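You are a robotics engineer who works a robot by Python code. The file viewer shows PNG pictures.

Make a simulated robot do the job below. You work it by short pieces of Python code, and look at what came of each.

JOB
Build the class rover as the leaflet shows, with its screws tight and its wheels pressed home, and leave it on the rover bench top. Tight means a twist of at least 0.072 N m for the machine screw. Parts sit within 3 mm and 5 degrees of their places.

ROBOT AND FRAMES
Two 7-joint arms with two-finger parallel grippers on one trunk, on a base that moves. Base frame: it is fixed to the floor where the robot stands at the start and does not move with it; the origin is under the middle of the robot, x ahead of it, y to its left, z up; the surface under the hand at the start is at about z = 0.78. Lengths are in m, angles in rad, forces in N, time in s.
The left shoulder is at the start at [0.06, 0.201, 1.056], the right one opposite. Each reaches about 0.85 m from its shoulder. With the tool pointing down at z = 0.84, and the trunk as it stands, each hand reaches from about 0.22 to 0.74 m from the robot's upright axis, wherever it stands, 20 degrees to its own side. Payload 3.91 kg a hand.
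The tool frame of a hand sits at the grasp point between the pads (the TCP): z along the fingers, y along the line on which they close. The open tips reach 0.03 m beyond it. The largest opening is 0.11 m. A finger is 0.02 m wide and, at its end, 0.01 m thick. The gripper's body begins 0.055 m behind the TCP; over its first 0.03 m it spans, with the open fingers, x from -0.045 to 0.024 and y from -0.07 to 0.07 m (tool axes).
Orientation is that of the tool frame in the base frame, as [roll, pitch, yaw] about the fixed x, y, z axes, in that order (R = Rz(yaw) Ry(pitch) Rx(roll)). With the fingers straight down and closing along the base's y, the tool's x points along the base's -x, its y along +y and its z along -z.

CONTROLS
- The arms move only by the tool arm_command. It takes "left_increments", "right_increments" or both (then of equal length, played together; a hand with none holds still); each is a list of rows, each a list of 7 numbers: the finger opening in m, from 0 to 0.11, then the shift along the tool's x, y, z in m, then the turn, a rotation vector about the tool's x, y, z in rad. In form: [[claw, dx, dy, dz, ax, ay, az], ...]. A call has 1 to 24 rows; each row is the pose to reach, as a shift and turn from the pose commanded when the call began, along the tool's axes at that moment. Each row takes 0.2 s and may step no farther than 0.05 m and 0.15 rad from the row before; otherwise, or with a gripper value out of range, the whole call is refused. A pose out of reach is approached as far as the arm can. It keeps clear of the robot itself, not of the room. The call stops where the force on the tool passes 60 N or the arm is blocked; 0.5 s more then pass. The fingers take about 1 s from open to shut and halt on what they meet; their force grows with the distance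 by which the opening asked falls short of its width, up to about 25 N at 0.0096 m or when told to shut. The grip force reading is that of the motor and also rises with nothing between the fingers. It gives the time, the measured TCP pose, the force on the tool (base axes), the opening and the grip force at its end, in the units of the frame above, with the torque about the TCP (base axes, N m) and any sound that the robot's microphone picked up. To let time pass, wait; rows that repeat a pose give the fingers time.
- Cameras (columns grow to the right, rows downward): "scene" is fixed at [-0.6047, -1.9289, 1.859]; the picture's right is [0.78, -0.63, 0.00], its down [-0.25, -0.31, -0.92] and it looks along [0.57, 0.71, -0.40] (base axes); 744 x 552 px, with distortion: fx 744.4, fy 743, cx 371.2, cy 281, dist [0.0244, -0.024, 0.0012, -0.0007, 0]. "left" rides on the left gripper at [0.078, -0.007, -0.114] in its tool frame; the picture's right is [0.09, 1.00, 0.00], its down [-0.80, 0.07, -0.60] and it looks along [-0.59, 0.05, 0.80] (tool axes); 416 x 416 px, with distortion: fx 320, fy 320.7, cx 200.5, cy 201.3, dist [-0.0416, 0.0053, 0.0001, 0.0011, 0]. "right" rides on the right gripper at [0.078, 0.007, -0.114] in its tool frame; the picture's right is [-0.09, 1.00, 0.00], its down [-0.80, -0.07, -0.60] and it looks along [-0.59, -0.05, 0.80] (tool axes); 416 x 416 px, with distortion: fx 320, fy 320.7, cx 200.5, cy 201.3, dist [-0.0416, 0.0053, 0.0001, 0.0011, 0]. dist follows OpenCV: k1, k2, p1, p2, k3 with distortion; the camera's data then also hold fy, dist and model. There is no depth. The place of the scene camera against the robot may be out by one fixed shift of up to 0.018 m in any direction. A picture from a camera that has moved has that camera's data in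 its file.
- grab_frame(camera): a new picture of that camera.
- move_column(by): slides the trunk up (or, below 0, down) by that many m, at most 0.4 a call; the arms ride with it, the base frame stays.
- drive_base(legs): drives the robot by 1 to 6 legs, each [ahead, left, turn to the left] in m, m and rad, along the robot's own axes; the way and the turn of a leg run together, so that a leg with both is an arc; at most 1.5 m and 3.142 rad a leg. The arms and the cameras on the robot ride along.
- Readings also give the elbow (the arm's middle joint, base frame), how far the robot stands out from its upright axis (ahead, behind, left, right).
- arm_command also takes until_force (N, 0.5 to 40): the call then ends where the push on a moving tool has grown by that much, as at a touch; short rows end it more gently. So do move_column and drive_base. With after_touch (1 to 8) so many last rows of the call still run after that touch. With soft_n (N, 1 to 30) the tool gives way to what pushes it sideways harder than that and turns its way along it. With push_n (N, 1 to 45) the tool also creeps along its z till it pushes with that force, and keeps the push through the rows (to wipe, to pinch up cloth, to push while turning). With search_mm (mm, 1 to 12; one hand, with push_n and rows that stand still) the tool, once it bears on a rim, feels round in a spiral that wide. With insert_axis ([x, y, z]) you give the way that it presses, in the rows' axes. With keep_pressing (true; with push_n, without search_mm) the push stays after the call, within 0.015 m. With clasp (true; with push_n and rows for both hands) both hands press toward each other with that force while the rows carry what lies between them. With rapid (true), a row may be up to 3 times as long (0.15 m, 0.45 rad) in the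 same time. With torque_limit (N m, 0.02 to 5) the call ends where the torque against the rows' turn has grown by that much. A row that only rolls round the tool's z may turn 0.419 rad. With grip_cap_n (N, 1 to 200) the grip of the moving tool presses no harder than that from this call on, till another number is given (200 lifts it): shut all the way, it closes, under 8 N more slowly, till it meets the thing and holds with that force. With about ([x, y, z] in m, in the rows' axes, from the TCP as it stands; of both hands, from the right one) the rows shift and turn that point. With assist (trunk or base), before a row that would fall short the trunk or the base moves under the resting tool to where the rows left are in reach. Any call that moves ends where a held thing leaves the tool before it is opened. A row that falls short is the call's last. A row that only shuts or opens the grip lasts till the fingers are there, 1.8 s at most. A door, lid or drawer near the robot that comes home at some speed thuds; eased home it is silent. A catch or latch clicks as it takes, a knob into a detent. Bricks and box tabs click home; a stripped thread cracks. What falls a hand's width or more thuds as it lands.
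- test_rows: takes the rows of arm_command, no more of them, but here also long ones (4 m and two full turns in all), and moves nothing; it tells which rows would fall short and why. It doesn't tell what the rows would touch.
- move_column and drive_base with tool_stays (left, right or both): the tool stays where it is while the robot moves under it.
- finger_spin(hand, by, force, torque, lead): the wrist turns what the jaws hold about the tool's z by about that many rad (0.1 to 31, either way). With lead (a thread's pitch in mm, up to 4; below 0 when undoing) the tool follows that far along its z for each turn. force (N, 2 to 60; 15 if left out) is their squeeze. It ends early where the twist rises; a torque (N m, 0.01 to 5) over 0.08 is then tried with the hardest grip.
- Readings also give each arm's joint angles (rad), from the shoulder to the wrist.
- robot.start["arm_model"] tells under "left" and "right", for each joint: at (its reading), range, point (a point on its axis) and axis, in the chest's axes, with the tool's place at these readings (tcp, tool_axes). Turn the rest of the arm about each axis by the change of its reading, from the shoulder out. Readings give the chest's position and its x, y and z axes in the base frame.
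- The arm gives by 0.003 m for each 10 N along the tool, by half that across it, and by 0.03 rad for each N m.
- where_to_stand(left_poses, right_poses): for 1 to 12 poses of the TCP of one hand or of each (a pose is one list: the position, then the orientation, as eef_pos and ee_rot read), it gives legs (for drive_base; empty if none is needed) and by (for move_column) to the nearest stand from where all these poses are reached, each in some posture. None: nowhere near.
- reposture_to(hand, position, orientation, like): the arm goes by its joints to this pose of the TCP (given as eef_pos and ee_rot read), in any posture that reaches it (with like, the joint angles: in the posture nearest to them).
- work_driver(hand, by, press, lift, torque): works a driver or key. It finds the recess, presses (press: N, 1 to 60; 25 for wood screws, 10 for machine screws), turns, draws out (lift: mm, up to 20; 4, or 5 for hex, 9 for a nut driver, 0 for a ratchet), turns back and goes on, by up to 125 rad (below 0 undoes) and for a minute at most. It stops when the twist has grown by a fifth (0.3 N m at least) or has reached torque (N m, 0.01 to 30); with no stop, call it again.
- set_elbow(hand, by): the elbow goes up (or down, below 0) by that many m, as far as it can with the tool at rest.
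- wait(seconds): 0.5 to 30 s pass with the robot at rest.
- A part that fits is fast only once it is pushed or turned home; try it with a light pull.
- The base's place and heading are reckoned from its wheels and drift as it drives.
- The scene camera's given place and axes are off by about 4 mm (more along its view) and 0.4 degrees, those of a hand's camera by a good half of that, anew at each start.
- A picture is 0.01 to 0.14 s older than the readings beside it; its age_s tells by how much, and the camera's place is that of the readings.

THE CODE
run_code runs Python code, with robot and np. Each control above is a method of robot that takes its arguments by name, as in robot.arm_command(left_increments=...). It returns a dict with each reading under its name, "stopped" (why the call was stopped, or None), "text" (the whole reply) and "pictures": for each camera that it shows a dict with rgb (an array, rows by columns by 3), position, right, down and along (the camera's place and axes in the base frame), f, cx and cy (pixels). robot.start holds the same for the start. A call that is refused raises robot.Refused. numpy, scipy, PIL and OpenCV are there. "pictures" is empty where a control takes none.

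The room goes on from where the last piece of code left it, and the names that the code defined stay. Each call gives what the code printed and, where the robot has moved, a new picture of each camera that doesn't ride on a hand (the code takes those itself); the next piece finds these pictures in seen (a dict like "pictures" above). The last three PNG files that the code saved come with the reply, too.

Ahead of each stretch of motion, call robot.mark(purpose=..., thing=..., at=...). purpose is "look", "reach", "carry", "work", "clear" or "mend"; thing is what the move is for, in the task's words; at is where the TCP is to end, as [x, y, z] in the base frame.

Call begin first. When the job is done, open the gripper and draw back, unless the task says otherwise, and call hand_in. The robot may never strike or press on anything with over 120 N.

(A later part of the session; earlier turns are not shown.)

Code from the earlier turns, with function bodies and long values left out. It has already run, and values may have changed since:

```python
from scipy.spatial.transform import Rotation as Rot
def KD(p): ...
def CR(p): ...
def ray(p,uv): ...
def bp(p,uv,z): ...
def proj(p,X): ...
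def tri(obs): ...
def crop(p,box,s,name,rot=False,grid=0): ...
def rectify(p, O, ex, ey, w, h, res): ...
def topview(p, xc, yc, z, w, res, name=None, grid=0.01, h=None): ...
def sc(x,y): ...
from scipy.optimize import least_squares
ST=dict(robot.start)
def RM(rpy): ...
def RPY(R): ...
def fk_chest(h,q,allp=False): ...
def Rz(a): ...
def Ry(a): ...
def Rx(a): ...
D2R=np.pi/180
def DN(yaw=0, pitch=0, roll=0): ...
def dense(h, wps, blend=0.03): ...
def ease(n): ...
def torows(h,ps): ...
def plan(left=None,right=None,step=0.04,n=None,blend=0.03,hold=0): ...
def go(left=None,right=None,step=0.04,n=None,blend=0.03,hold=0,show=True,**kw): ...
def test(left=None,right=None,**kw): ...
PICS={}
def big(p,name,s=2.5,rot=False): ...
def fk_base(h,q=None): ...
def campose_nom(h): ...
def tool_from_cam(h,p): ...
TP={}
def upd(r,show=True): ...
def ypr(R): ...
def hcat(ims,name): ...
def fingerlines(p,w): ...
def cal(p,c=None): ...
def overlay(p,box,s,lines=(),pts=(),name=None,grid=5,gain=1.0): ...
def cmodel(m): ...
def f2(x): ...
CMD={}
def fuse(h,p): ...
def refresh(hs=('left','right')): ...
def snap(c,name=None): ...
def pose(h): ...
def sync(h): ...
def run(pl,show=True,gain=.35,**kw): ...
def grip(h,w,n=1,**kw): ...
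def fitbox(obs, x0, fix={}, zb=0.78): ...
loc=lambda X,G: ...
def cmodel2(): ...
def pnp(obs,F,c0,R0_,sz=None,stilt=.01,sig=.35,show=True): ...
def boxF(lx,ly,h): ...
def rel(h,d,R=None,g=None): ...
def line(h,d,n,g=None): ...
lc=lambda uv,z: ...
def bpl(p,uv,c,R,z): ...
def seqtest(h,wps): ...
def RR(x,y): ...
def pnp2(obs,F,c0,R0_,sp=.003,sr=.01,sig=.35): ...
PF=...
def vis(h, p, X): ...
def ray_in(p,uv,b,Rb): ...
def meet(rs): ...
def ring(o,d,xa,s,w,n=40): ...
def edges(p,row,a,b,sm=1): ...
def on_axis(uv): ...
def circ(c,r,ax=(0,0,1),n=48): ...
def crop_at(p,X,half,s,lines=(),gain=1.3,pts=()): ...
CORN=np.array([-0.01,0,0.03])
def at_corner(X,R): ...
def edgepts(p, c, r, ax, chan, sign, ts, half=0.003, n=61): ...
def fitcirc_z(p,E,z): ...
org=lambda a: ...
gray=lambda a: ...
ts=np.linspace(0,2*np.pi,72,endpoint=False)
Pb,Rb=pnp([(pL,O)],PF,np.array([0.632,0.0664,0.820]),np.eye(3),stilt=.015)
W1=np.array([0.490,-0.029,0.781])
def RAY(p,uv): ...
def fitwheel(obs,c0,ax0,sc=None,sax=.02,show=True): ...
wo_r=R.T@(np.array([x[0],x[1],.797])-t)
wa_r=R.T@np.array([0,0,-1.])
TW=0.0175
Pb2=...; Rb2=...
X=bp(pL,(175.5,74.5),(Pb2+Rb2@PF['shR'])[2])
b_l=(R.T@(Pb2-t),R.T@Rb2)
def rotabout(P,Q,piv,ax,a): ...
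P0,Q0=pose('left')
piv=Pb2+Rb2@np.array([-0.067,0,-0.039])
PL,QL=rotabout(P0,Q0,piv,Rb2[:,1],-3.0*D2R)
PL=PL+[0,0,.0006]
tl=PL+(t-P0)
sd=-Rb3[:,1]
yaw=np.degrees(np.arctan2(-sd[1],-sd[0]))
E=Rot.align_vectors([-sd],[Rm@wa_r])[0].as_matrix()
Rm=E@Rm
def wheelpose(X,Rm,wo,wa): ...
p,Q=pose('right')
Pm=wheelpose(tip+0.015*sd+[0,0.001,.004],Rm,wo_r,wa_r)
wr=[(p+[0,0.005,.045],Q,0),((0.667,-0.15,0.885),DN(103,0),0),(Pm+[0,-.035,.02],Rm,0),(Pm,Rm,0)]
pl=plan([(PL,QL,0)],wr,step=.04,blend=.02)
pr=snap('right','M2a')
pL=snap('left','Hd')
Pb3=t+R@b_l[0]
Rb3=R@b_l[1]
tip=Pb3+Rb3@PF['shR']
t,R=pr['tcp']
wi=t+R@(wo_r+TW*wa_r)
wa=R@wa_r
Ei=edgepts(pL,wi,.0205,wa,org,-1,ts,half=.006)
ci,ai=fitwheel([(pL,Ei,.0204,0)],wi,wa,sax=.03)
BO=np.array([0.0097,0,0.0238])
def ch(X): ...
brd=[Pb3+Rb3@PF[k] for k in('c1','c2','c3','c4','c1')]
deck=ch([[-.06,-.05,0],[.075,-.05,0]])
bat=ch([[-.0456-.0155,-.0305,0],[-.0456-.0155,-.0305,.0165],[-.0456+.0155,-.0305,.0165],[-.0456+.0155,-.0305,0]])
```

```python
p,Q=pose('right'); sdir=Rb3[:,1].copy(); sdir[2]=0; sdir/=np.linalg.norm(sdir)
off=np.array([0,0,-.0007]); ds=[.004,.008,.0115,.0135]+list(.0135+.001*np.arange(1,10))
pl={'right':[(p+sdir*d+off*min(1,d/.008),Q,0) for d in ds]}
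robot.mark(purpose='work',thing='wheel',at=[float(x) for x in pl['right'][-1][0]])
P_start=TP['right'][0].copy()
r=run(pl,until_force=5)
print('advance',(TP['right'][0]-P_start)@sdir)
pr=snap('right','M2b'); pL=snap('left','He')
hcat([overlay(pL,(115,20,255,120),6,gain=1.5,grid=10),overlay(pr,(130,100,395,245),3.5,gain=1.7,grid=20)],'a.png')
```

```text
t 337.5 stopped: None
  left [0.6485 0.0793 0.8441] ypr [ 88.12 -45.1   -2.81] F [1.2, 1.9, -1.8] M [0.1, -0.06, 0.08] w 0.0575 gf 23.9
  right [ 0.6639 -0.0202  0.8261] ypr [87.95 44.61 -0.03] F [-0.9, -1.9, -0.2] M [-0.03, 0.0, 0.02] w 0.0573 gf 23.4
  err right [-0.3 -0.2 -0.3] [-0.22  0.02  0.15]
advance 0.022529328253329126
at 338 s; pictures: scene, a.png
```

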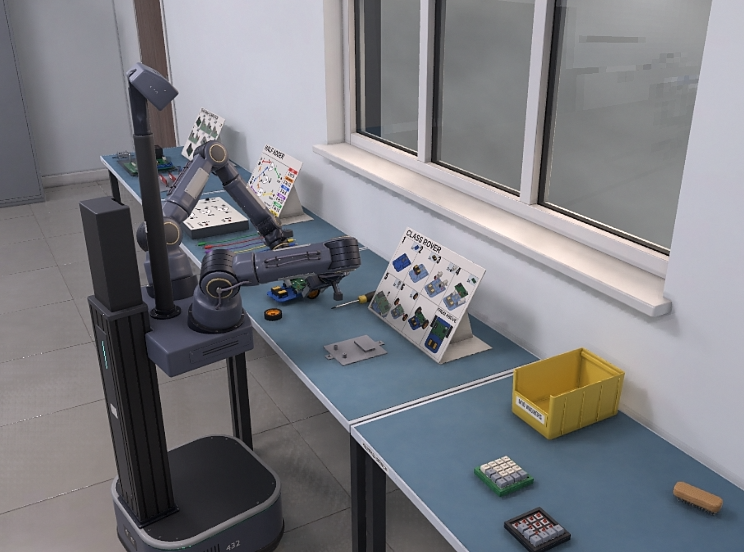

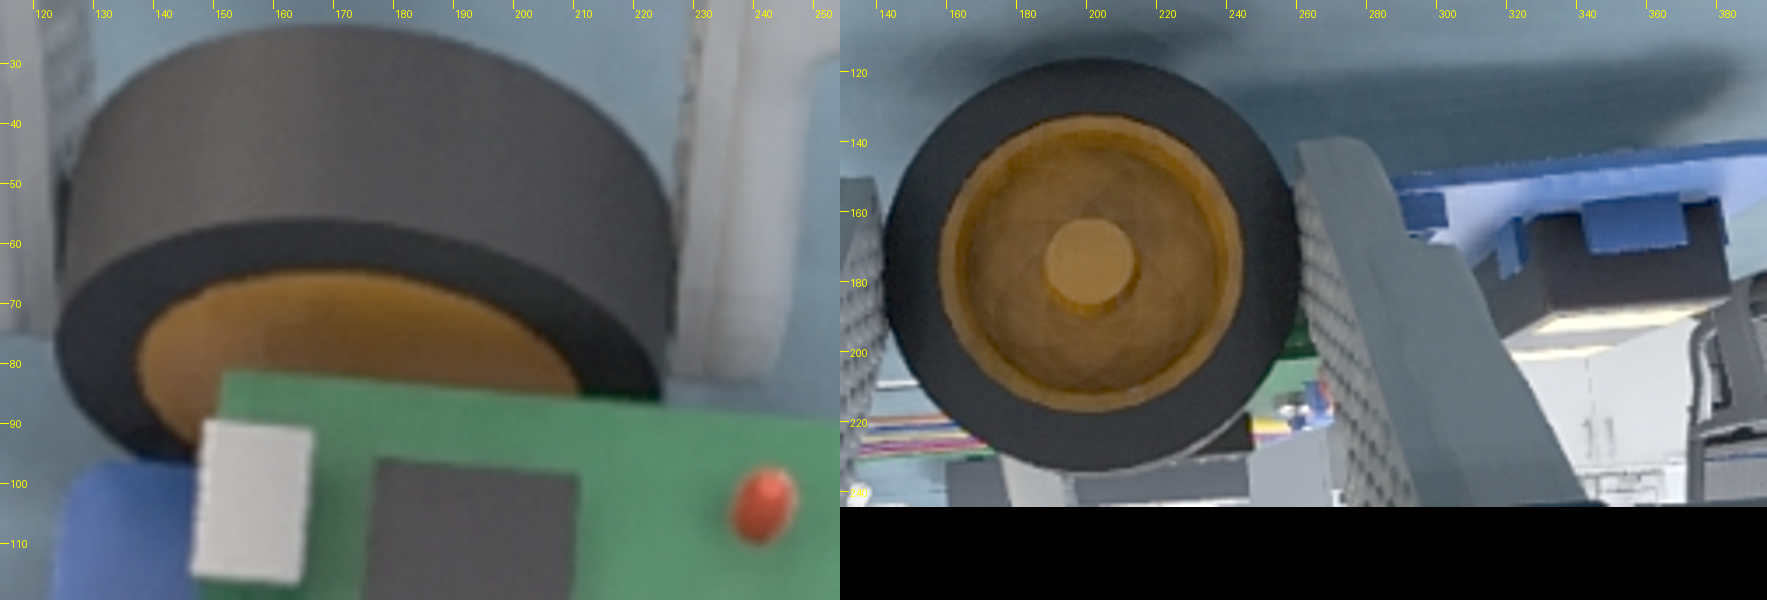

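```python
def gap_left(pL,show=True):
    t,R=pL['tcp']; Pb_=t+R@b_l[0]; Rb_=R@b_l[1]
    t2,R2=TP['right']; wi=t2+R2@(wo_r+TW*wa_r)
    ts2=np.linspace(0,2*np.pi,120,endpoint=False)
    E=edgepts(pL,wi,.0205,Rb_[:,1],org,-1,ts2,half=.005); E=E[(E[:,1]<79)&(E[:,2]>1.0)]
    return E,wi,Pb_,Rb_
p,Q=pose('right')
pl={'right':[(p+sdir*d,Q,0) for d in .0008*np.arange(1,17)]}
robot.mark(purpose='work',thing='wheel',at=[float(x) for x in p+sdir*.003])
L_start=TP['left'][0].copy()
r=run(pl,until_force=18)
print('advance',(TP['right'][0]-P_start)@sdir,'left gave',(TP['left'][0]-L_start)@sdir)
pr=snap('right','M2c'); pL=snap('left','Hf')
hcat([overlay(pL,(115,20,255,120),6,gain=1.5,grid=10),overlay(pr,(130,100,395,245),3.5,gain=1.7,grid=20)],'a.png')
```

```text
t 340.9 stopped: None
  left [0.6504 0.0836 0.8445] ypr [ 88.25 -44.42  -2.92] F [0.1, 14.3, 0.0] M [0.25, 0.05, 0.18] w 0.0575 gf 24.7
  right [ 0.6666 -0.0133  0.8262] ypr [87.87 44.17 -0.2 ] F [-0.4, -14.9, -2.1] M [-0.15, -0.05, 0.09] w 0.0573 gf 23.4
  > heard: snap
  err right [ 1.9 -6.1 -0.1] [-0.59 -0.14  0.01]
advance 0.02950921444385648 left gave 0.00443482396452169
at 341 s; pictures: scene, a.png
```

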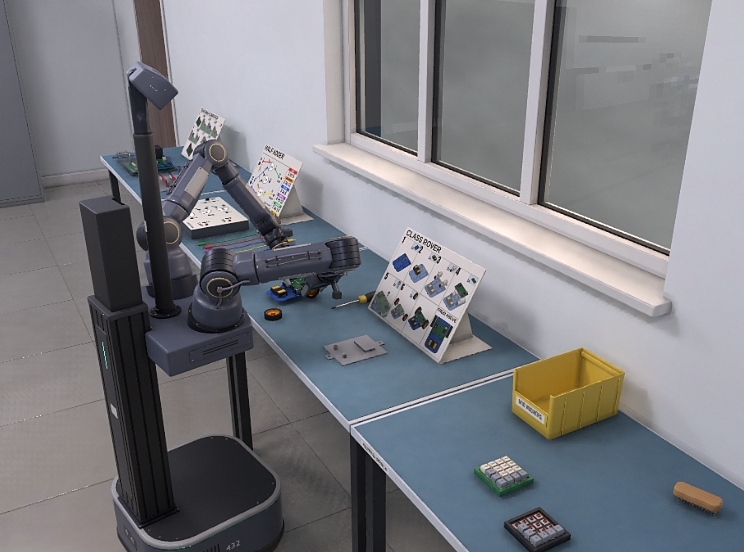

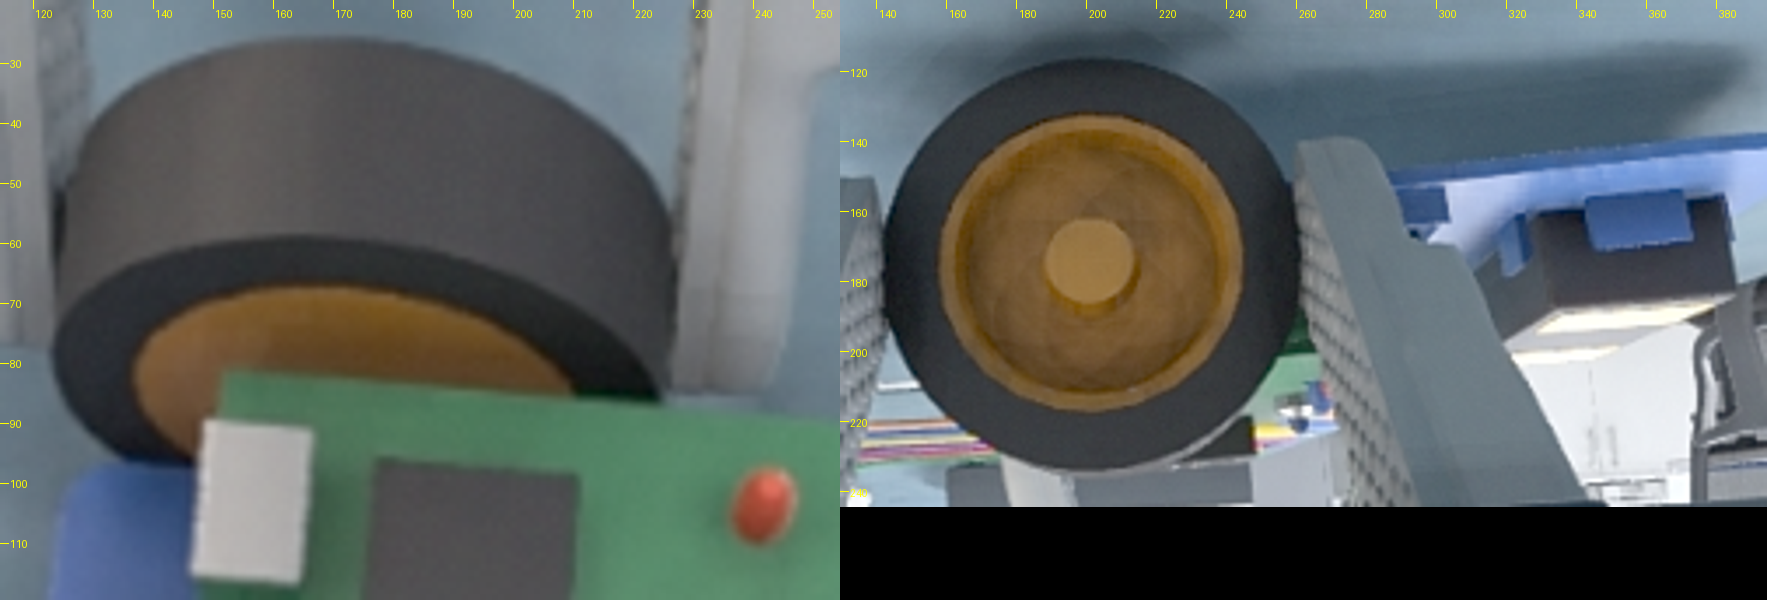

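```python
CMD['right']=(pl['right'][-1][0].copy(),pl['right'][-1][1])
p,Q=pose('right')
robot.mark(purpose='work',thing='wheel',at=[float(x) for x in p-sdir*.015])
pl={'right':[(p-sdir*d,Q,0) for d in (.004,.008,.012,.0145,.0155,.0155,.0155)]}
r=run(pl,gain=0); CMD['right']=(pl['right'][-1][0].copy(),Q)
print(ST['left_mean force'],ST['right_mean force'])
print('advance',(TP['right'][0]-P_start)@sdir,'left gave',(TP['left'][0]-L_start)@sdir)
pL=snap('left','Hg')
hcat([overlay(PICS[k],(115,20,255,120),4,gain=1.5,grid=10) for k in('He','Hf','Hg')],'a.png')
```

```text
t 342.4 stopped: None
  left [0.6488 0.0778 0.8443] ypr [ 87.83 -45.19  -2.95] F [1.7, -3.6, -1.0] M [0.02, 0.0, 0.15] w 0.0575 gf 23.7
  right [ 0.6646 -0.0211  0.8272] ypr [87.96 44.52 -0.15] F [-1.2, 2.1, -1.0] M [-0.14, -0.04, 0.02] w 0.0573 gf 24.3
  err right [0.6 1.7 1. ] [-0.24 -0.11  0.11]
[1.89, -1.5, -1.21] [-1.6, 2.15, -0.82]
advance 0.02168542507854171 left gave -0.0014244223642712792
at 342 s; pictures: scene, a.png
```

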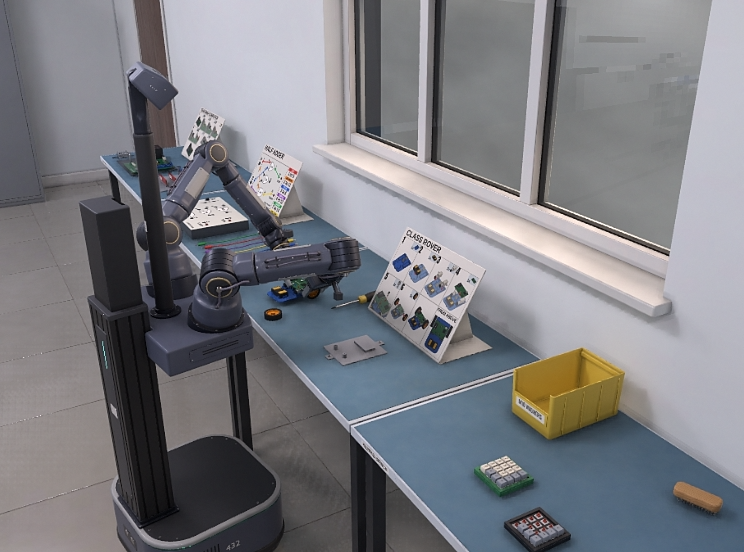

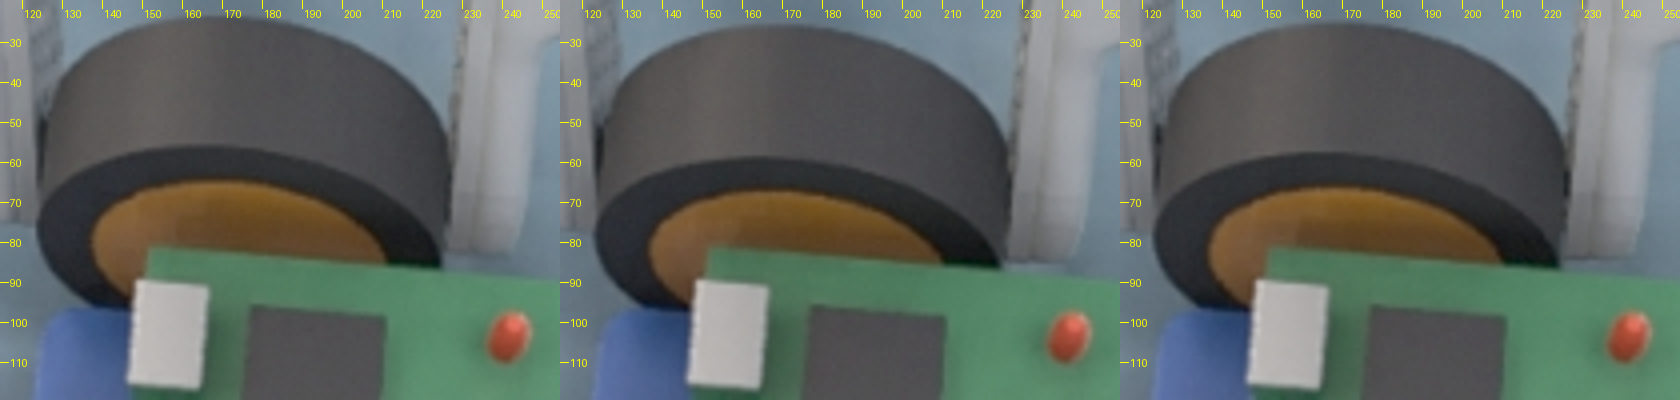

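```python
pL=PICS['Hg']; t,R=pL['tcp']; Pb_=t+R@b_l[0]; Rb_=R@b_l[1]
c0=Pb_+Rb_@np.array([.0347,-.052,-.01325])
E=edgepts(pL,c0,.0200,Rb_[:,1],org,-1,np.linspace(0,2*np.pi,120,endpoint=False),half=.004); E=E[(E[:,1]<80)&(E[:,0]>137)]
D=ray(pL,np.ascontiguousarray(E[:,:2])); o=np.array(pL['position'])
def f(x):
    c=Pb_+Rb_@np.array([x[0],x[1],-.01325]); a=Rb_[:,1]; X=o+D*(((c-o)@a)/(D@a))[:,None]; return (np.linalg.norm(X-c,axis=1)-x[2])/.0002
s=least_squares(f,[.0347,-.052,.0205],x_scale=.001,loss='soft_l1'); print('wheel inner face in board frame',s.x*1000,len(E),np.std(s.fun)*.2)
pr0=snap('right','M2d')
p,Q=pose('left')
robot.mark(purpose='clear',thing='rover',at=[float(x) for x in p+[0,.02,.05]])
r=run({'left':[(p,Q,.064),(p,Q,.071),(p,Q,.071)]})
pr=snap('right','M2e'); pL=snap('left','Hh')
hcat([overlay(pr0,(230,120,416,245),4,gain=1.7,grid=20),overlay(pr,(230,120,416,245),4,gain=1.7,grid=20)],'a.png'); big(pL,'b.png',2)
```

```text
wheel inner face in board frame [ 34.7267 -52.2     21.1665] 45 0.08838158878180503
t 344.4 stopped: None
  left [0.6498 0.0799 0.8448] ypr [ 87.79 -45.16  -2.85] F [-0.4, -0.5, 0.4] M [-0.02, -0.04, 0.01] w 0.0705 gf 0.1
  right [ 0.6661 -0.0222  0.8262] ypr [87.79 44.79 -0.17] F [0.4, -1.0, -0.6] M [-0.1, 0.07, 0.06] w 0.0573 gf 24.0
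  err left [1.7 0.9 0.7] [-0.14  0.18 -0.02]
at 344 s; pictures: scene, a.png, b.png
```

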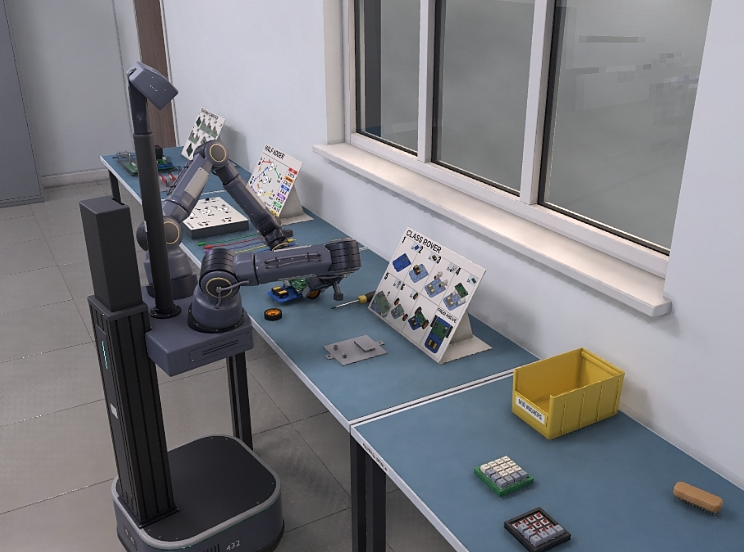

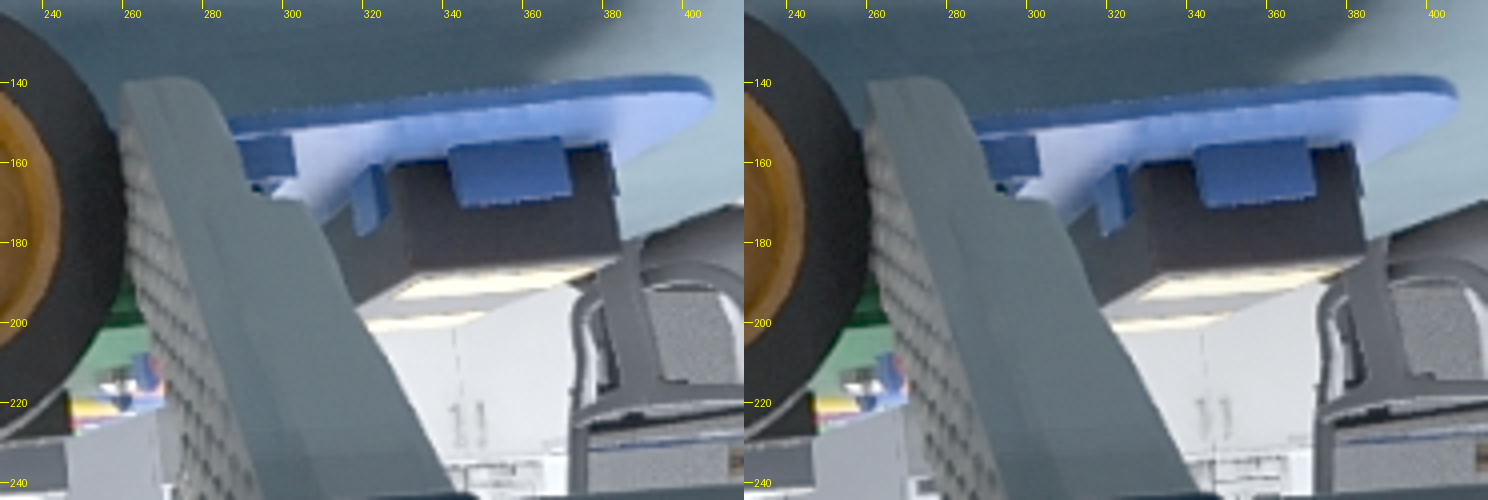

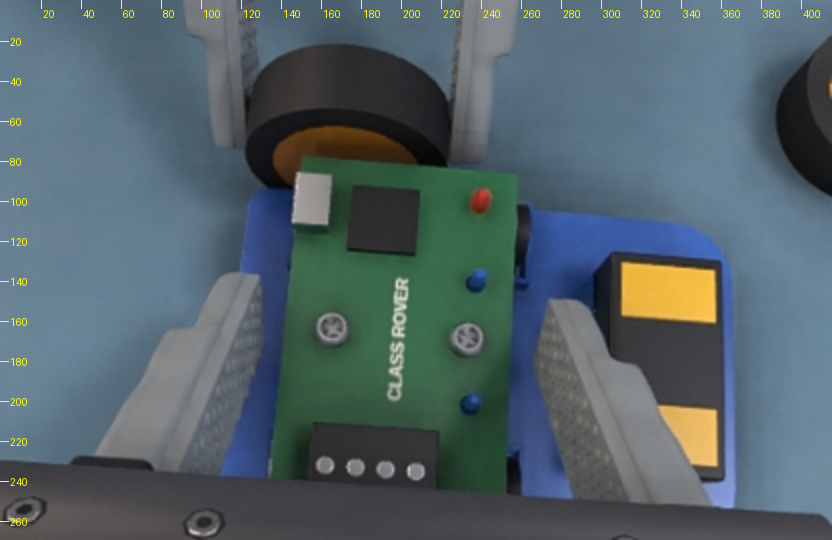

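```python
p,Q=pose('left'); Rp1=DN(110,-45); Pp1=at_corner(W1+[0,0,.003],Rp1)
wl=[(p+[0,.008,.03],Q,.071),((0.60,0.06,0.895),DN(94,-45),.071),((0.51,0.0,0.885),DN(108,-45),.071),(Pp1+[-0.002,0.005,.04],Rp1,.071)]
pl=plan(wl,None,step=.035,blend=.02)
for P_,R_,g in pl['left']: print(np.round(P_,3),ypr(R_),'corner',np.round(P_+R_@CORN,3))
robot.mark(purpose='reach',thing='wheel',at=[float(x) for x in Pp1])
r=run(pl)
pL=snap('left','W1a'); big(pL,'a.png',2)
c=np.array([.490,-.029,.797]); E=edgepts(pL,c,.0205,(0,0,1),org,-1,ts); print(fitcirc_z(pL,E,.797))
```

```text
[0.648 0.081 0.853] [ 87.8  -45.01  -3.02] corner [0.649 0.067 0.824]
[0.644 0.083 0.87 ] [ 88.37 -45.02  -2.75] corner [0.645 0.069 0.842]
[0.622 0.072 0.885] [ 91.14 -45.05  -1.4 ] corner [0.623 0.058 0.857]
[0.596 0.057 0.893] [ 94.7  -45.01  -0.17] corner [0.597 0.043 0.865]
[0.569 0.04  0.892] [ 98.75 -45.    -0.  ] corner [0.572 0.026 0.863]
[0.543 0.022 0.889] [102.89 -45.    -0.  ] corner [0.546 0.008 0.86 ]
[0.517 0.005 0.884] [106.81 -45.    -0.  ] corner [ 0.521 -0.009  0.856]
[ 0.498 -0.005  0.87 ] [108.92 -45.     0.  ] corner [ 0.502 -0.018  0.842]
[ 0.487 -0.009  0.857] [109.71 -45.     0.  ] corner [ 0.492 -0.022  0.829]
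[ 0.483 -0.011  0.852] [110. -45.   0.] corner [ 0.488 -0.024  0.824]
t 346.9 stopped: None
  left [ 0.4853 -0.01    0.8539] ypr [110.03 -45.12   0.07] F [0.0, 0.1, 0.8] M [-0.02, 0.03, -0.01] w 0.0705 gf 0.1
  right [ 0.666  -0.0219  0.8262] ypr [87.77 44.8  -0.18] F [0.4, 0.4, -0.2] M [-0.09, 0.06, 0.05] w 0.0573 gf 23.6
  err left [2.2 0.7 1.6] [-0.14  0.02  0.03]
(array([ 0.4895, -0.0313,  0.0207]), np.float64(7.86286514126648e-05))
at 347 s; pictures: scene, a.png
```

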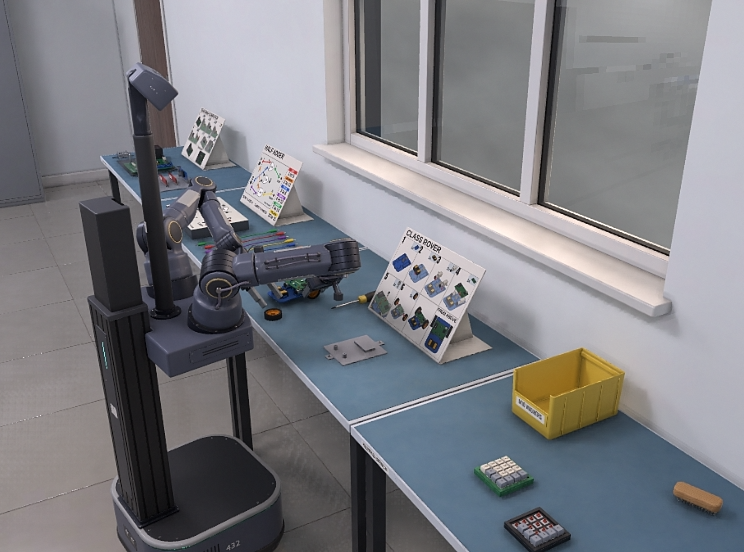

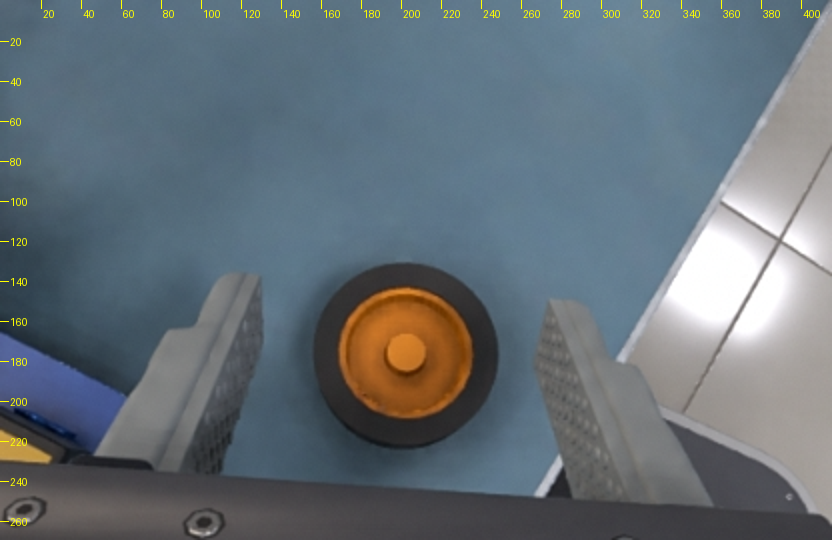

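```python
W1=np.array([0.4895,-0.031,0.781])
Pp1=vis('left',PICS['W1a'],at_corner(W1+[0,0,.003],Rp1))
robot.mark(purpose='reach',thing='wheel',at=[float(x) for x in Pp1])
r=go(left=[(Pp1,Rp1,.071)],step=.015)
pL=snap('left','W1b'); big(pL,'a.png',2)
c=np.array([.4895,-.031,.797]); E=edgepts(pL,c,.0205,(0,0,1),org,-1,ts); x,_=fitcirc_z(pL,E,.797); t,R=pL['tcp']; print(x,'corner',t+R@CORN)
```

```text
t 348.4 stopped: None
  left [ 0.4831 -0.0176  0.8098] ypr [110.06 -45.11   0.12] F [0.2, -0.3, 0.5] M [0.01, -0.01, -0.01] w 0.0705 gf 0.0
  right [ 0.666  -0.0219  0.8262] ypr [87.73 44.81 -0.17] F [0.6, 0.1, -2.5] M [-0.05, 0.07, -0.01] w 0.0573 gf 23.8
  err left [-0.2  0.6 -1.4] [-0.14  0.07  0.06]
[ 0.4882 -0.0311  0.0205] corner [ 0.4879 -0.031   0.7816]
at 348 s; pictures: scene, a.png
```

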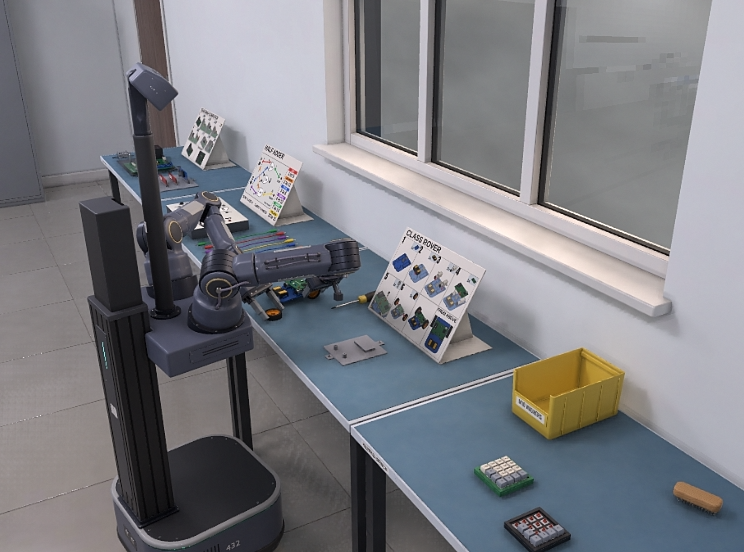

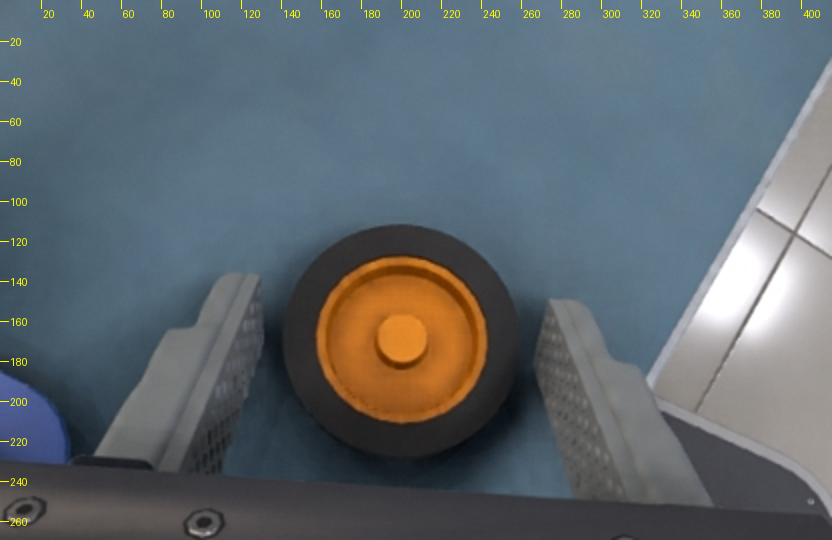

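```python
p,Q=pose('left'); p=p+[0,0,.0012]
robot.mark(purpose='reach',thing='wheel',at=[float(x) for x in p])
r=run({'left':[(p,Q,g) for g in (.062,.055,.047,0,0)]})
pL=snap('left','W1c'); big(pL,'a.png',2)
c=np.array([.488,-.031,.797]); E=edgepts(pL,c,.0205,(0,0,1),org,-1,ts); x,_=fitcirc_z(pL,E,.797); t,R=pL['tcp']; print(x,'corner',t+R@CORN)
cw,_=fitwheel([(pL,E,.0204,0)],c,(0,0,1),sax=.001)
wo_l=R.T@(cw-t); wa_l=R.T@np.array([0,0,-1.]); print(wo_l,wa_l)
# rover pose now, from the right hand's hold
pL2=PICS['Hh']
overlay(pL2,(135,65,275,215),6,name='b.png',gain=1.3,grid=5)
```

```text
t 350.1 stopped: None
  left [ 0.4842 -0.0185  0.8127] ypr [109.86 -45.13   0.39] F [-1.8, 0.3, 2.3] M [-0.05, 0.11, 0.0] w 0.057 gf 22.8
  right [ 0.6659 -0.022   0.8262] ypr [87.72 44.81 -0.17] F [-0.2, -0.6, -2.0] M [-0.09, 0.07, 0.0] w 0.0573 gf 23.5
  err left [ 1.  -0.5  0.8] [-0.21  0.3  -0.16]
[ 0.4892 -0.0324  0.0206] corner [ 0.4889 -0.032   0.7845]
c [ 0.4891 -0.0319  0.7988] ax [ 0.     -0.0001  1.    ] r 0.0205 rms mm 0.059
[ 0.0002 -0.0001  0.0199] [-0.7087 -0.0068  0.7054]
at 350 s; pictures: scene, a.png, b.png
```

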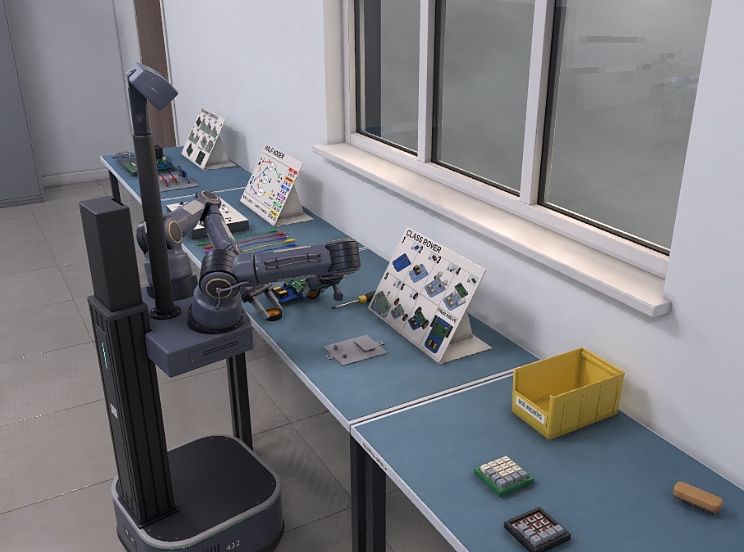

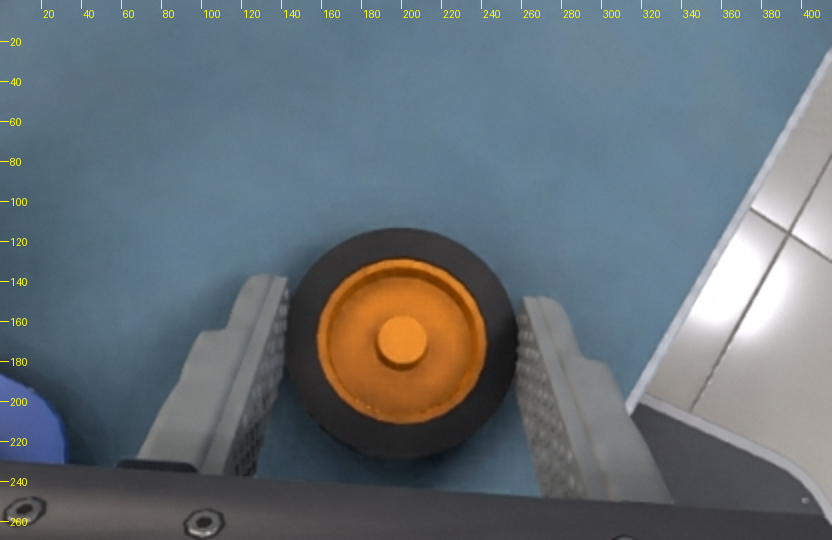

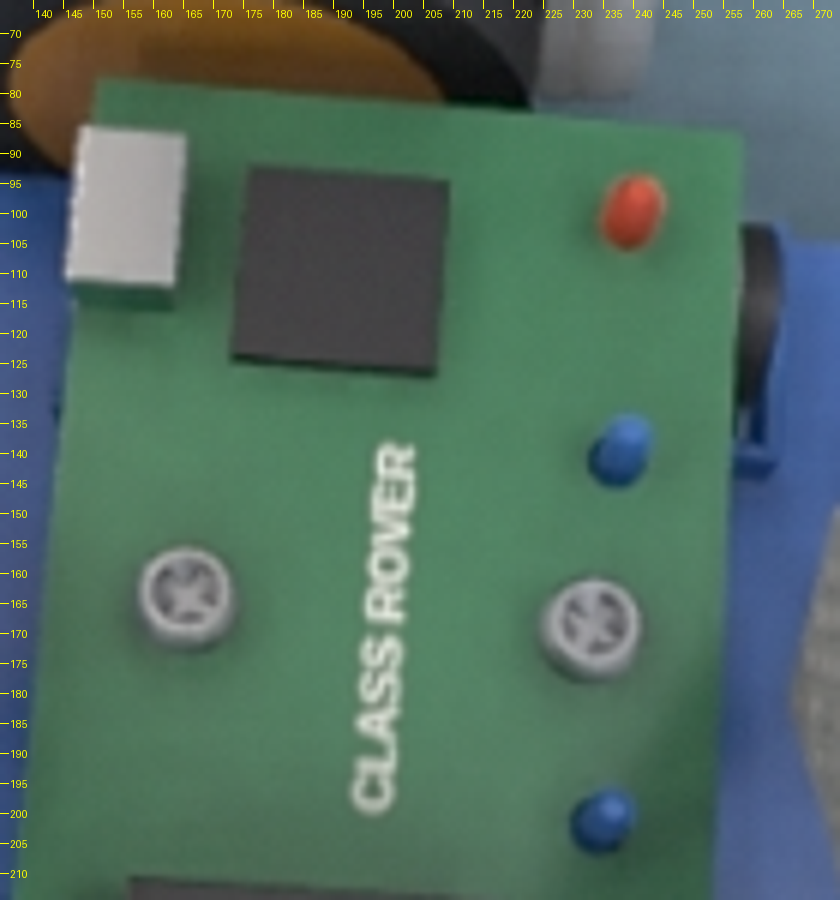

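```python
t,R=TP['right']; wi_r=t+R@(wo_r+TW*wa_r); a_r=R@wa_r; print(wi_r,a_r)
Pb4,Rb4=pnp([(PICS['Hh'],{'c1':(257.7,86.4),'c4':(150.2,77.3),'s1':(233.2,168.2),'s2':(165.0,163.0)})],PF,Pb3,Rb3,stilt=.005)
print('left tip by left cam',Pb4+Rb4@PF['shL'],' by right hand',wi_r+a_r*.1117)
tipL=wi_r+a_r*.1117; aL=Rb4[:,1].copy(); aL[2]=0; aL/=np.linalg.norm(aL)
yaw=np.degrees(np.arctan2(-aL[1],-aL[0])); Rm1=DN(yaw,45); Rm1=Rot.align_vectors([-aL],[Rm1@wa_l])[0].as_matrix()@Rm1; print(ypr(Rm1))
Pv=wheelpose(tipL+0.025*aL+[0,0,.052],Rm1,wo_l,wa_l); print(Pv)
p,Q=pose('left')
wl=[(p+[-.002,.008,.05],Q,0),((0.50,0.06,0.905),DN(70,-38,-25),0),((0.56,0.145,0.915),DN(0,0,-45),0),((0.62,0.175,0.90),DN(-60,34,-28),0),(Pv,Rm1,0)]
pl=plan(wl,None,n=24,blend=.03)
Rs=[Q]+[x[1] for x in pl['left']]; print('max turn',max(Rot.from_matrix(a.T@b).magnitude() for a,b in zip(Rs,Rs[1:])))
for P_,R_,g in pl['left']: print(np.round(P_,3),ypr(R_),'z',np.round(R_[:,2],2),'wheel',np.round(P_+R_@(wo_l+.009*wa_l),3),'cam',np.round(P_+R_@[.078,0,-.114],3))
print(robot.test_rows(left_increments=torows('left',pl['left']))['text'])
```

```text
[0.6671 0.0102 0.8127] [0.0384 0.9993 0.001 ]
pos [0.6341 0.0632 0.8216] rot [ 0.14 -2.27 -2.2 ] rms px 0.13 sd mm [0.11 0.22 0.55]
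left tip by left cam [0.672  0.1214 0.8099]  by right hand [0.6714 0.1218 0.8128]
[-91.8   44.87   0.  ]
[0.6736 0.1782 0.8791]
max turn 0.16635716023348104
[ 0.483 -0.016  0.828] [109.96 -45.07   0.16] z [ 0.24 -0.67 -0.71] wheel [ 0.488 -0.029  0.805] cam [0.475 0.009 0.963]
[ 0.483 -0.009  0.857] [108.59 -45.14  -0.8 ] z [ 0.24 -0.67 -0.71] wheel [ 0.488 -0.022  0.834] cam [0.472 0.015 0.992]
[0.486 0.005 0.871] [101.81 -45.11  -5.57] z [ 0.21 -0.68 -0.7 ] wheel [ 0.491 -0.008  0.849] cam [0.467 0.027 1.007]
[0.489 0.019 0.88 ] [ 93.9  -44.38 -11.01] z [ 0.18 -0.69 -0.7 ] wheel [0.495 0.006 0.858] cam [0.462 0.042 1.014]
[0.493 0.034 0.889] [ 85.74 -42.86 -16.29] z [ 0.15 -0.69 -0.7 ] wheel [0.499 0.02  0.867] cam [0.456 0.057 1.02 ]
[0.497 0.048 0.898] [ 77.18 -40.5  -21.3 ] z [ 0.13 -0.69 -0.71] wheel [0.503 0.034 0.876] cam [0.452 0.074 1.026]
[0.502 0.063 0.905] [ 68.3  -37.49 -26.21] z [ 0.1  -0.7  -0.71] wheel [0.509 0.048 0.883] cam [0.449 0.092 1.029]
[0.512 0.077 0.907] [ 59.23 -34.02 -31.39] z [ 0.08 -0.7  -0.71] wheel [0.518 0.061 0.886] cam [0.449 0.113 1.025]
[0.521 0.09  0.909] [ 49.31 -29.44 -36.08] z [ 0.07 -0.71 -0.7 ] wheel [0.528 0.074 0.888] cam [0.452 0.134 1.02 ]
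[0.531 0.104 0.91 ] [ 38.33 -23.59 -40.01] z [ 0.05 -0.71 -0.7 ] wheel [0.538 0.087 0.89 ] cam [0.457 0.156 1.014]
[0.541 0.118 0.912] [ 26.28 -16.53 -42.94] z [ 0.03 -0.71 -0.7 ] wheel [0.547 0.1   0.892] cam [0.463 0.179 1.008]
[0.55  0.131 0.913] [ 13.34  -8.49 -44.65] z [ 0.02 -0.71 -0.7 ] wheel [0.557 0.113 0.894] cam [0.472 0.202 1.002]
[0.56  0.144 0.914] [ -0.05   0.06 -45.04] z [ 0.   -0.71 -0.71] wheel [0.566 0.125 0.896] cam [0.482 0.225 0.995]
[0.571 0.151 0.912] [-13.35   8.62 -44.17] z [-0.01 -0.7  -0.71] wheel [0.577 0.131 0.894] cam [0.496 0.241 0.985]
[0.583 0.156 0.909] [-26.02  16.53 -41.98] z [-0.03 -0.7  -0.71] wheel [0.588 0.136 0.892] cam [0.512 0.256 0.974]
[0.594 0.162 0.906] [-37.69  23.33 -38.63] z [-0.04 -0.7  -0.72] wheel [0.599 0.142 0.89 ] cam [0.53  0.27  0.964]
[0.606 0.168 0.904] [-48.24  28.85 -34.33] z [-0.05 -0.69 -0.72] wheel [0.609 0.147 0.887] cam [0.55  0.283 0.955]
[0.617 0.173 0.901] [-57.76  33.19 -29.33] z [-0.05 -0.68 -0.73] wheel [0.62  0.152 0.884] cam [0.571 0.295 0.947]
[0.629 0.176 0.896] [-66.3   37.2  -23.67] z [-0.05 -0.68 -0.73] wheel [0.631 0.154 0.881] cam [0.593 0.303 0.936]
[0.642 0.176 0.892] [-74.01  40.52 -17.46] z [-0.04 -0.69 -0.73] wheel [0.643 0.154 0.876] cam [0.615 0.307 0.926]
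[0.654 0.177 0.887] [-81.13  42.87 -10.91] z [-0.03 -0.69 -0.72] wheel [0.654 0.154 0.872] cam [0.639 0.311 0.917]
[0.665 0.178 0.883] [-86.98  44.21  -5.05] z [-0.03 -0.7  -0.71] wheel [0.664 0.155 0.868] cam [0.66  0.313 0.91 ]
[0.671 0.178 0.88 ] [-90.49  44.73  -1.38] z [-0.02 -0.7  -0.71] wheel [0.67  0.155 0.866] cam [0.673 0.314 0.906]
[0.674 0.178 0.879] [-91.8   44.87   0.  ] z [-0.02 -0.71 -0.71] wheel [0.673 0.155 0.865] cam [0.678 0.314 0.905]
left hand would fall short: row 21, 22, 23, 24 (row 21: joint 7 at its end (1 is at the shoulder); short by 0.003 m and 0.838 rad; another posture of the arm reaches the last pose; with assist the robot looks for a place from which the rows are in reach)
at 350 s; pictures: scene
```

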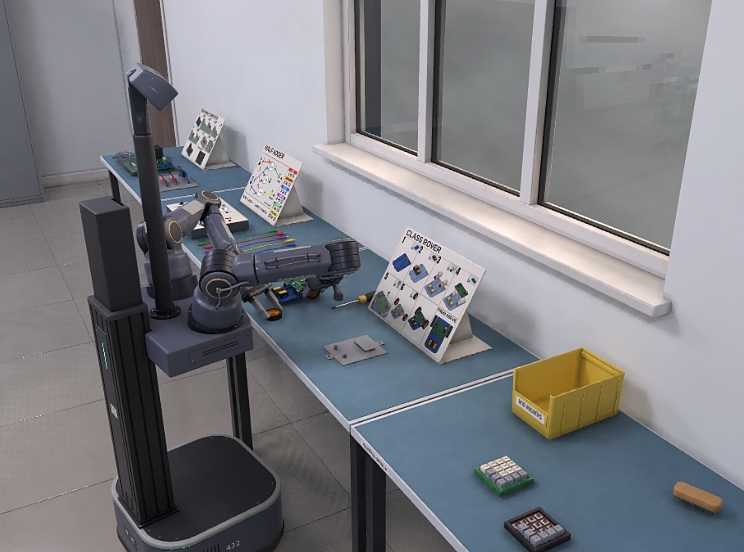

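```python
print(ST['left_joint angles'],ST['left_elbow'],ST['chest position'])
AM=robot.start['arm_model']['left']
def fk(q,AM=AM):
    T=np.eye(4); pts=[]
    for i in range(7):
        a=np.array(AM['axis'][i]); a=a/np.linalg.norm(a); c=np.array(AM['point'][i]); Rr=Rot.from_rotvec(a*(q[i]-AM['at'][i])).as_matrix()
        pts.append(T[:3,:3]@c+T[:3,3])
        M_=np.eye(4); M_[:3,:3]=Rr; M_[:3,3]=c-Rr@c; T=T@M_
    C=np.array(ST['chest axes']).T; c0=np.array(ST['chest position'])
    P=T[:3,:3]@np.array(AM['tcp'])+T[:3,3]; Rt=T[:3,:3]@np.array(AM['tool_axes']).T
    return c0+C@P,C@Rt,[c0+C@x for x in pts]
P_,R_,pts=fk(ST['left_joint angles']); print(P_,ypr(R_),pts[3])
def ik(P,Rg,q0,j3=None):
    def f(q):
        a,b,_=fk(q); r=list((a-P)*100)+list(Rot.from_matrix(b.T@Rg).as_rotvec()*30)
        return r+([q[2]-j3] if j3 is not None else [])+list(.001*(q-q0))
    s=least_squares(f,q0); return s.x,np.linalg.norm(s.fun[:6])
Pm1=wheelpose(tipL-0.007*aL,Rm1,wo_l,wa_l)
for nm,P in(('view',Pv),('mount',Pm1)):
    for j3 in(-1.5,-1,-.5,0,.5,1):
        q,e=ik(P,Rm1,np.array([0,.8,j3,1.7,.6,.8,-2.]),j3); print(nm,j3,np.round(q,2),round(e,3),np.round(fk(q)[2][3],2))
```

```text
[0.654, 1.386, 0.824, 2.402, 0.548, -0.689, 0.953] [0.5012, 0.4111, 1.0449] [0.1748, 0.0014, 1.0567]
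[ 0.4811 -0.0161  0.8131] [109.89 -45.1    0.34] [0.4995 0.4127 1.0455]
view -1.5 [-0.47  1.47 -1.5   1.57  1.66  1.89 -2.66] 0.0 [0.53 0.07 1.14]
view -1 [-0.33  1.08 -1.    1.57  1.24  1.45 -2.61] 0.0 [0.52 0.17 1.24]
view -0.5 [-0.05  0.86 -0.5   1.57  0.87  1.15 -2.44] 0.0 [0.49 0.26 1.27]
view 0 [ 0.28  0.8  -0.    1.57  0.5   0.98 -2.2 ] 0.0 [0.47 0.34 1.25]
view 0.5 [ 0.61  0.86  0.5   1.57  0.05  0.9  -1.87] 0.0 [0.45 0.42 1.21]
view 1 [ 0.88  1.08  1.    1.57 -0.51  0.98 -1.46] 0.0 [0.43 0.47 1.13]
mount -1.5 [-0.5   1.65 -1.5   1.58  1.84  1.89 -2.65] 0.0 [0.53 0.04 1.09]
mount -1 [-0.36  1.23 -1.    1.58  1.39  1.42 -2.67] 0.0 [0.53 0.13 1.2 ]
mount -0.5 [-0.08  1.   -0.5   1.58  1.    1.07 -2.53] 0.0 [0.52 0.24 1.24]
mount 0 [ 0.25  0.93 -0.    1.58  0.56  0.85 -2.26] 0.0 [0.5  0.33 1.22]
mount 0.5 [ 0.59  1.    0.5   1.58 -0.01  0.77 -1.86] 0.0 [0.47 0.41 1.17]
mount 1 [ 0.86  1.23  1.    1.58 -0.68  0.9  -1.38] 0.0 [0.44 0.47 1.08]
at 350 s; pictures: none, as the robot has not moved
```

```python
q0=np.array(ST['left_joint angles']); p,Q=pose('left')
for name,wl in dict(
  A=[(p+[0,.005,.05],Q,0),((0.55,0.06,0.91),DN(95,-45),0),((0.61,0.13,0.92),DN(60,-35,-30),0),((0.64,0.16,0.915),DN(0,0,-45),0),((0.66,0.175,0.90),DN(-60,34,-28),0),(Pv,Rm1,0)],
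  B=[(p+[0,.005,.05],Q,0),((0.52,0.05,0.91),DN(75,-33,-18),0),((0.58,0.13,0.92),DN(0,0,-35),0),((0.64,0.17,0.90),DN(-60,30,-22),0),(Pv,Rm1,0)],
  C=[(p+[0,.005,.05],Q,0),((0.52,0.05,0.91),DN(75,-25,-12),0),((0.58,0.13,0.92),DN(0,0,-20),0),((0.64,0.17,0.90),DN(-60,25,-12),0),(Pv,Rm1,0)],
  D=[(p+[0,.005,.05],Q,0),((0.53,0.03,0.91),DN(75,-40,-22),0),((0.61,0.11,0.925),DN(0,0,-45),0),((0.66,0.165,0.90),DN(-60,34,-28),0),(Pv,Rm1,0)]).items():
    pl=plan(wl,None,n=24,blend=.03)
    print(name,robot.test_rows(left_increments=torows('left',pl['left']))['text'][:200])
    q=q0.copy(); out=[]
    for i,(P_,R_,g) in enumerate(pl['left']):
        # least-change tracking
        def f(x):
            a,b,_=fk(x); return list((a-P_)*100)+list(Rot.from_matrix(b.T@R_).as_rotvec()*30)+list(.05*(x-q))
        q=least_squares(f,q).x
        if i%3==2: out.append(np.round(q,2))
    print(np.array(out))
```

```text
A left hand would fall short: row 22, 23, 24 (row 22: joint 7 at its end (1 is at the shoulder); short by 0.001 m and 0.733 rad; another posture of the arm reaches the last pose; with assist the robot l
[[ 0.45  0.73  0.61  2.32  0.76  0.04  0.99]
 [ 0.45  0.6   0.44  2.07  0.4   0.52  0.84]
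 [ 0.59  0.64  0.52  1.92  0.22  0.67  0.43]
 [ 0.68  0.72  0.62  1.8   0.06  0.78  0.02]
 [ 0.74  0.81  0.72  1.7  -0.11  0.87 -0.38]
 [ 0.78  0.9   0.81  1.62 -0.27  0.95 -0.79]
 [ 0.84  1.    0.92  1.59 -0.41  0.96 -1.23]
 [ 0.88  1.07  0.98  1.57 -0.49  0.97 -1.48]]
B left hand would fall short: row 21, 22, 23, 24 (row 21: joint 7 at its end (1 is at the shoulder); short by 0.003 m and 0.855 rad; another posture of the arm reaches the last pose; with assist the rob
[[ 0.56  0.98  0.87  2.42  0.85 -0.4   0.8 ]
 [ 0.13  0.51  0.29  2.31  0.63  0.23  0.7 ]
 [ 0.24  0.5   0.29  2.19  0.38  0.43  0.36]
 [ 0.36  0.52  0.35  2.05  0.18  0.6  -0.02]
 [ 0.49  0.6   0.45  1.92  0.04  0.71 -0.46]
 [ 0.6   0.72  0.56  1.76 -0.1   0.81 -0.9 ]
 [ 0.73  0.87  0.71  1.65 -0.2   0.87 -1.38]
 [ 0.78  0.96  0.79  1.57 -0.26  0.92 -1.64]]
C left hand would fall short: row 21, 22, 23, 24 (row 21: joint 7 at its end (1 is at the shoulder); short by 0.003 m and 0.82 rad; another posture of the arm reaches the last pose; with assist the robo
[[ 0.49  0.92  0.83  2.41  0.97 -0.37  0.76]
 [-0.34  0.49 -0.12  2.25  0.52  0.34  0.98]
 [-0.23  0.48 -0.11  2.14  0.27  0.5   0.62]
 [-0.12  0.48 -0.05  2.04  0.08  0.62  0.2 ]
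 [ 0.08  0.51  0.09  1.96 -0.01  0.64 -0.32]
 [ 0.31  0.59  0.27  1.85 -0.07  0.67 -0.89]
 [ 0.59  0.77  0.52  1.7  -0.07  0.77 -1.48]
 [ 0.69  0.9   0.63  1.57 -0.08  0.9  -1.77]]
D left hand would fall short: row 21, 22, 23, 24 (row 21: joint 7 at its end (1 is at the shoulder); short by 0.001 m and 0.89 rad; another posture of the arm reaches the last pose; with assist the robo
[[ 0.58  1.03  0.89  2.42  0.79 -0.43  0.82]
 [ 0.37  0.65  0.55  2.29  0.65  0.16  0.61]
 [ 0.46  0.63  0.53  2.13  0.37  0.41  0.32]
 [ 0.56  0.67  0.59  1.96  0.16  0.62 -0.03]
 [ 0.65  0.76  0.66  1.79 -0.02  0.78 -0.43]
 [ 0.71  0.87  0.74  1.63 -0.19  0.92 -0.86]
 [ 0.8   0.97  0.85  1.59 -0.33  0.94 -1.3 ]
 [ 0.84  1.03  0.91  1.57 -0.4   0.95 -1.54]]
at 350 s; pictures: scene
```

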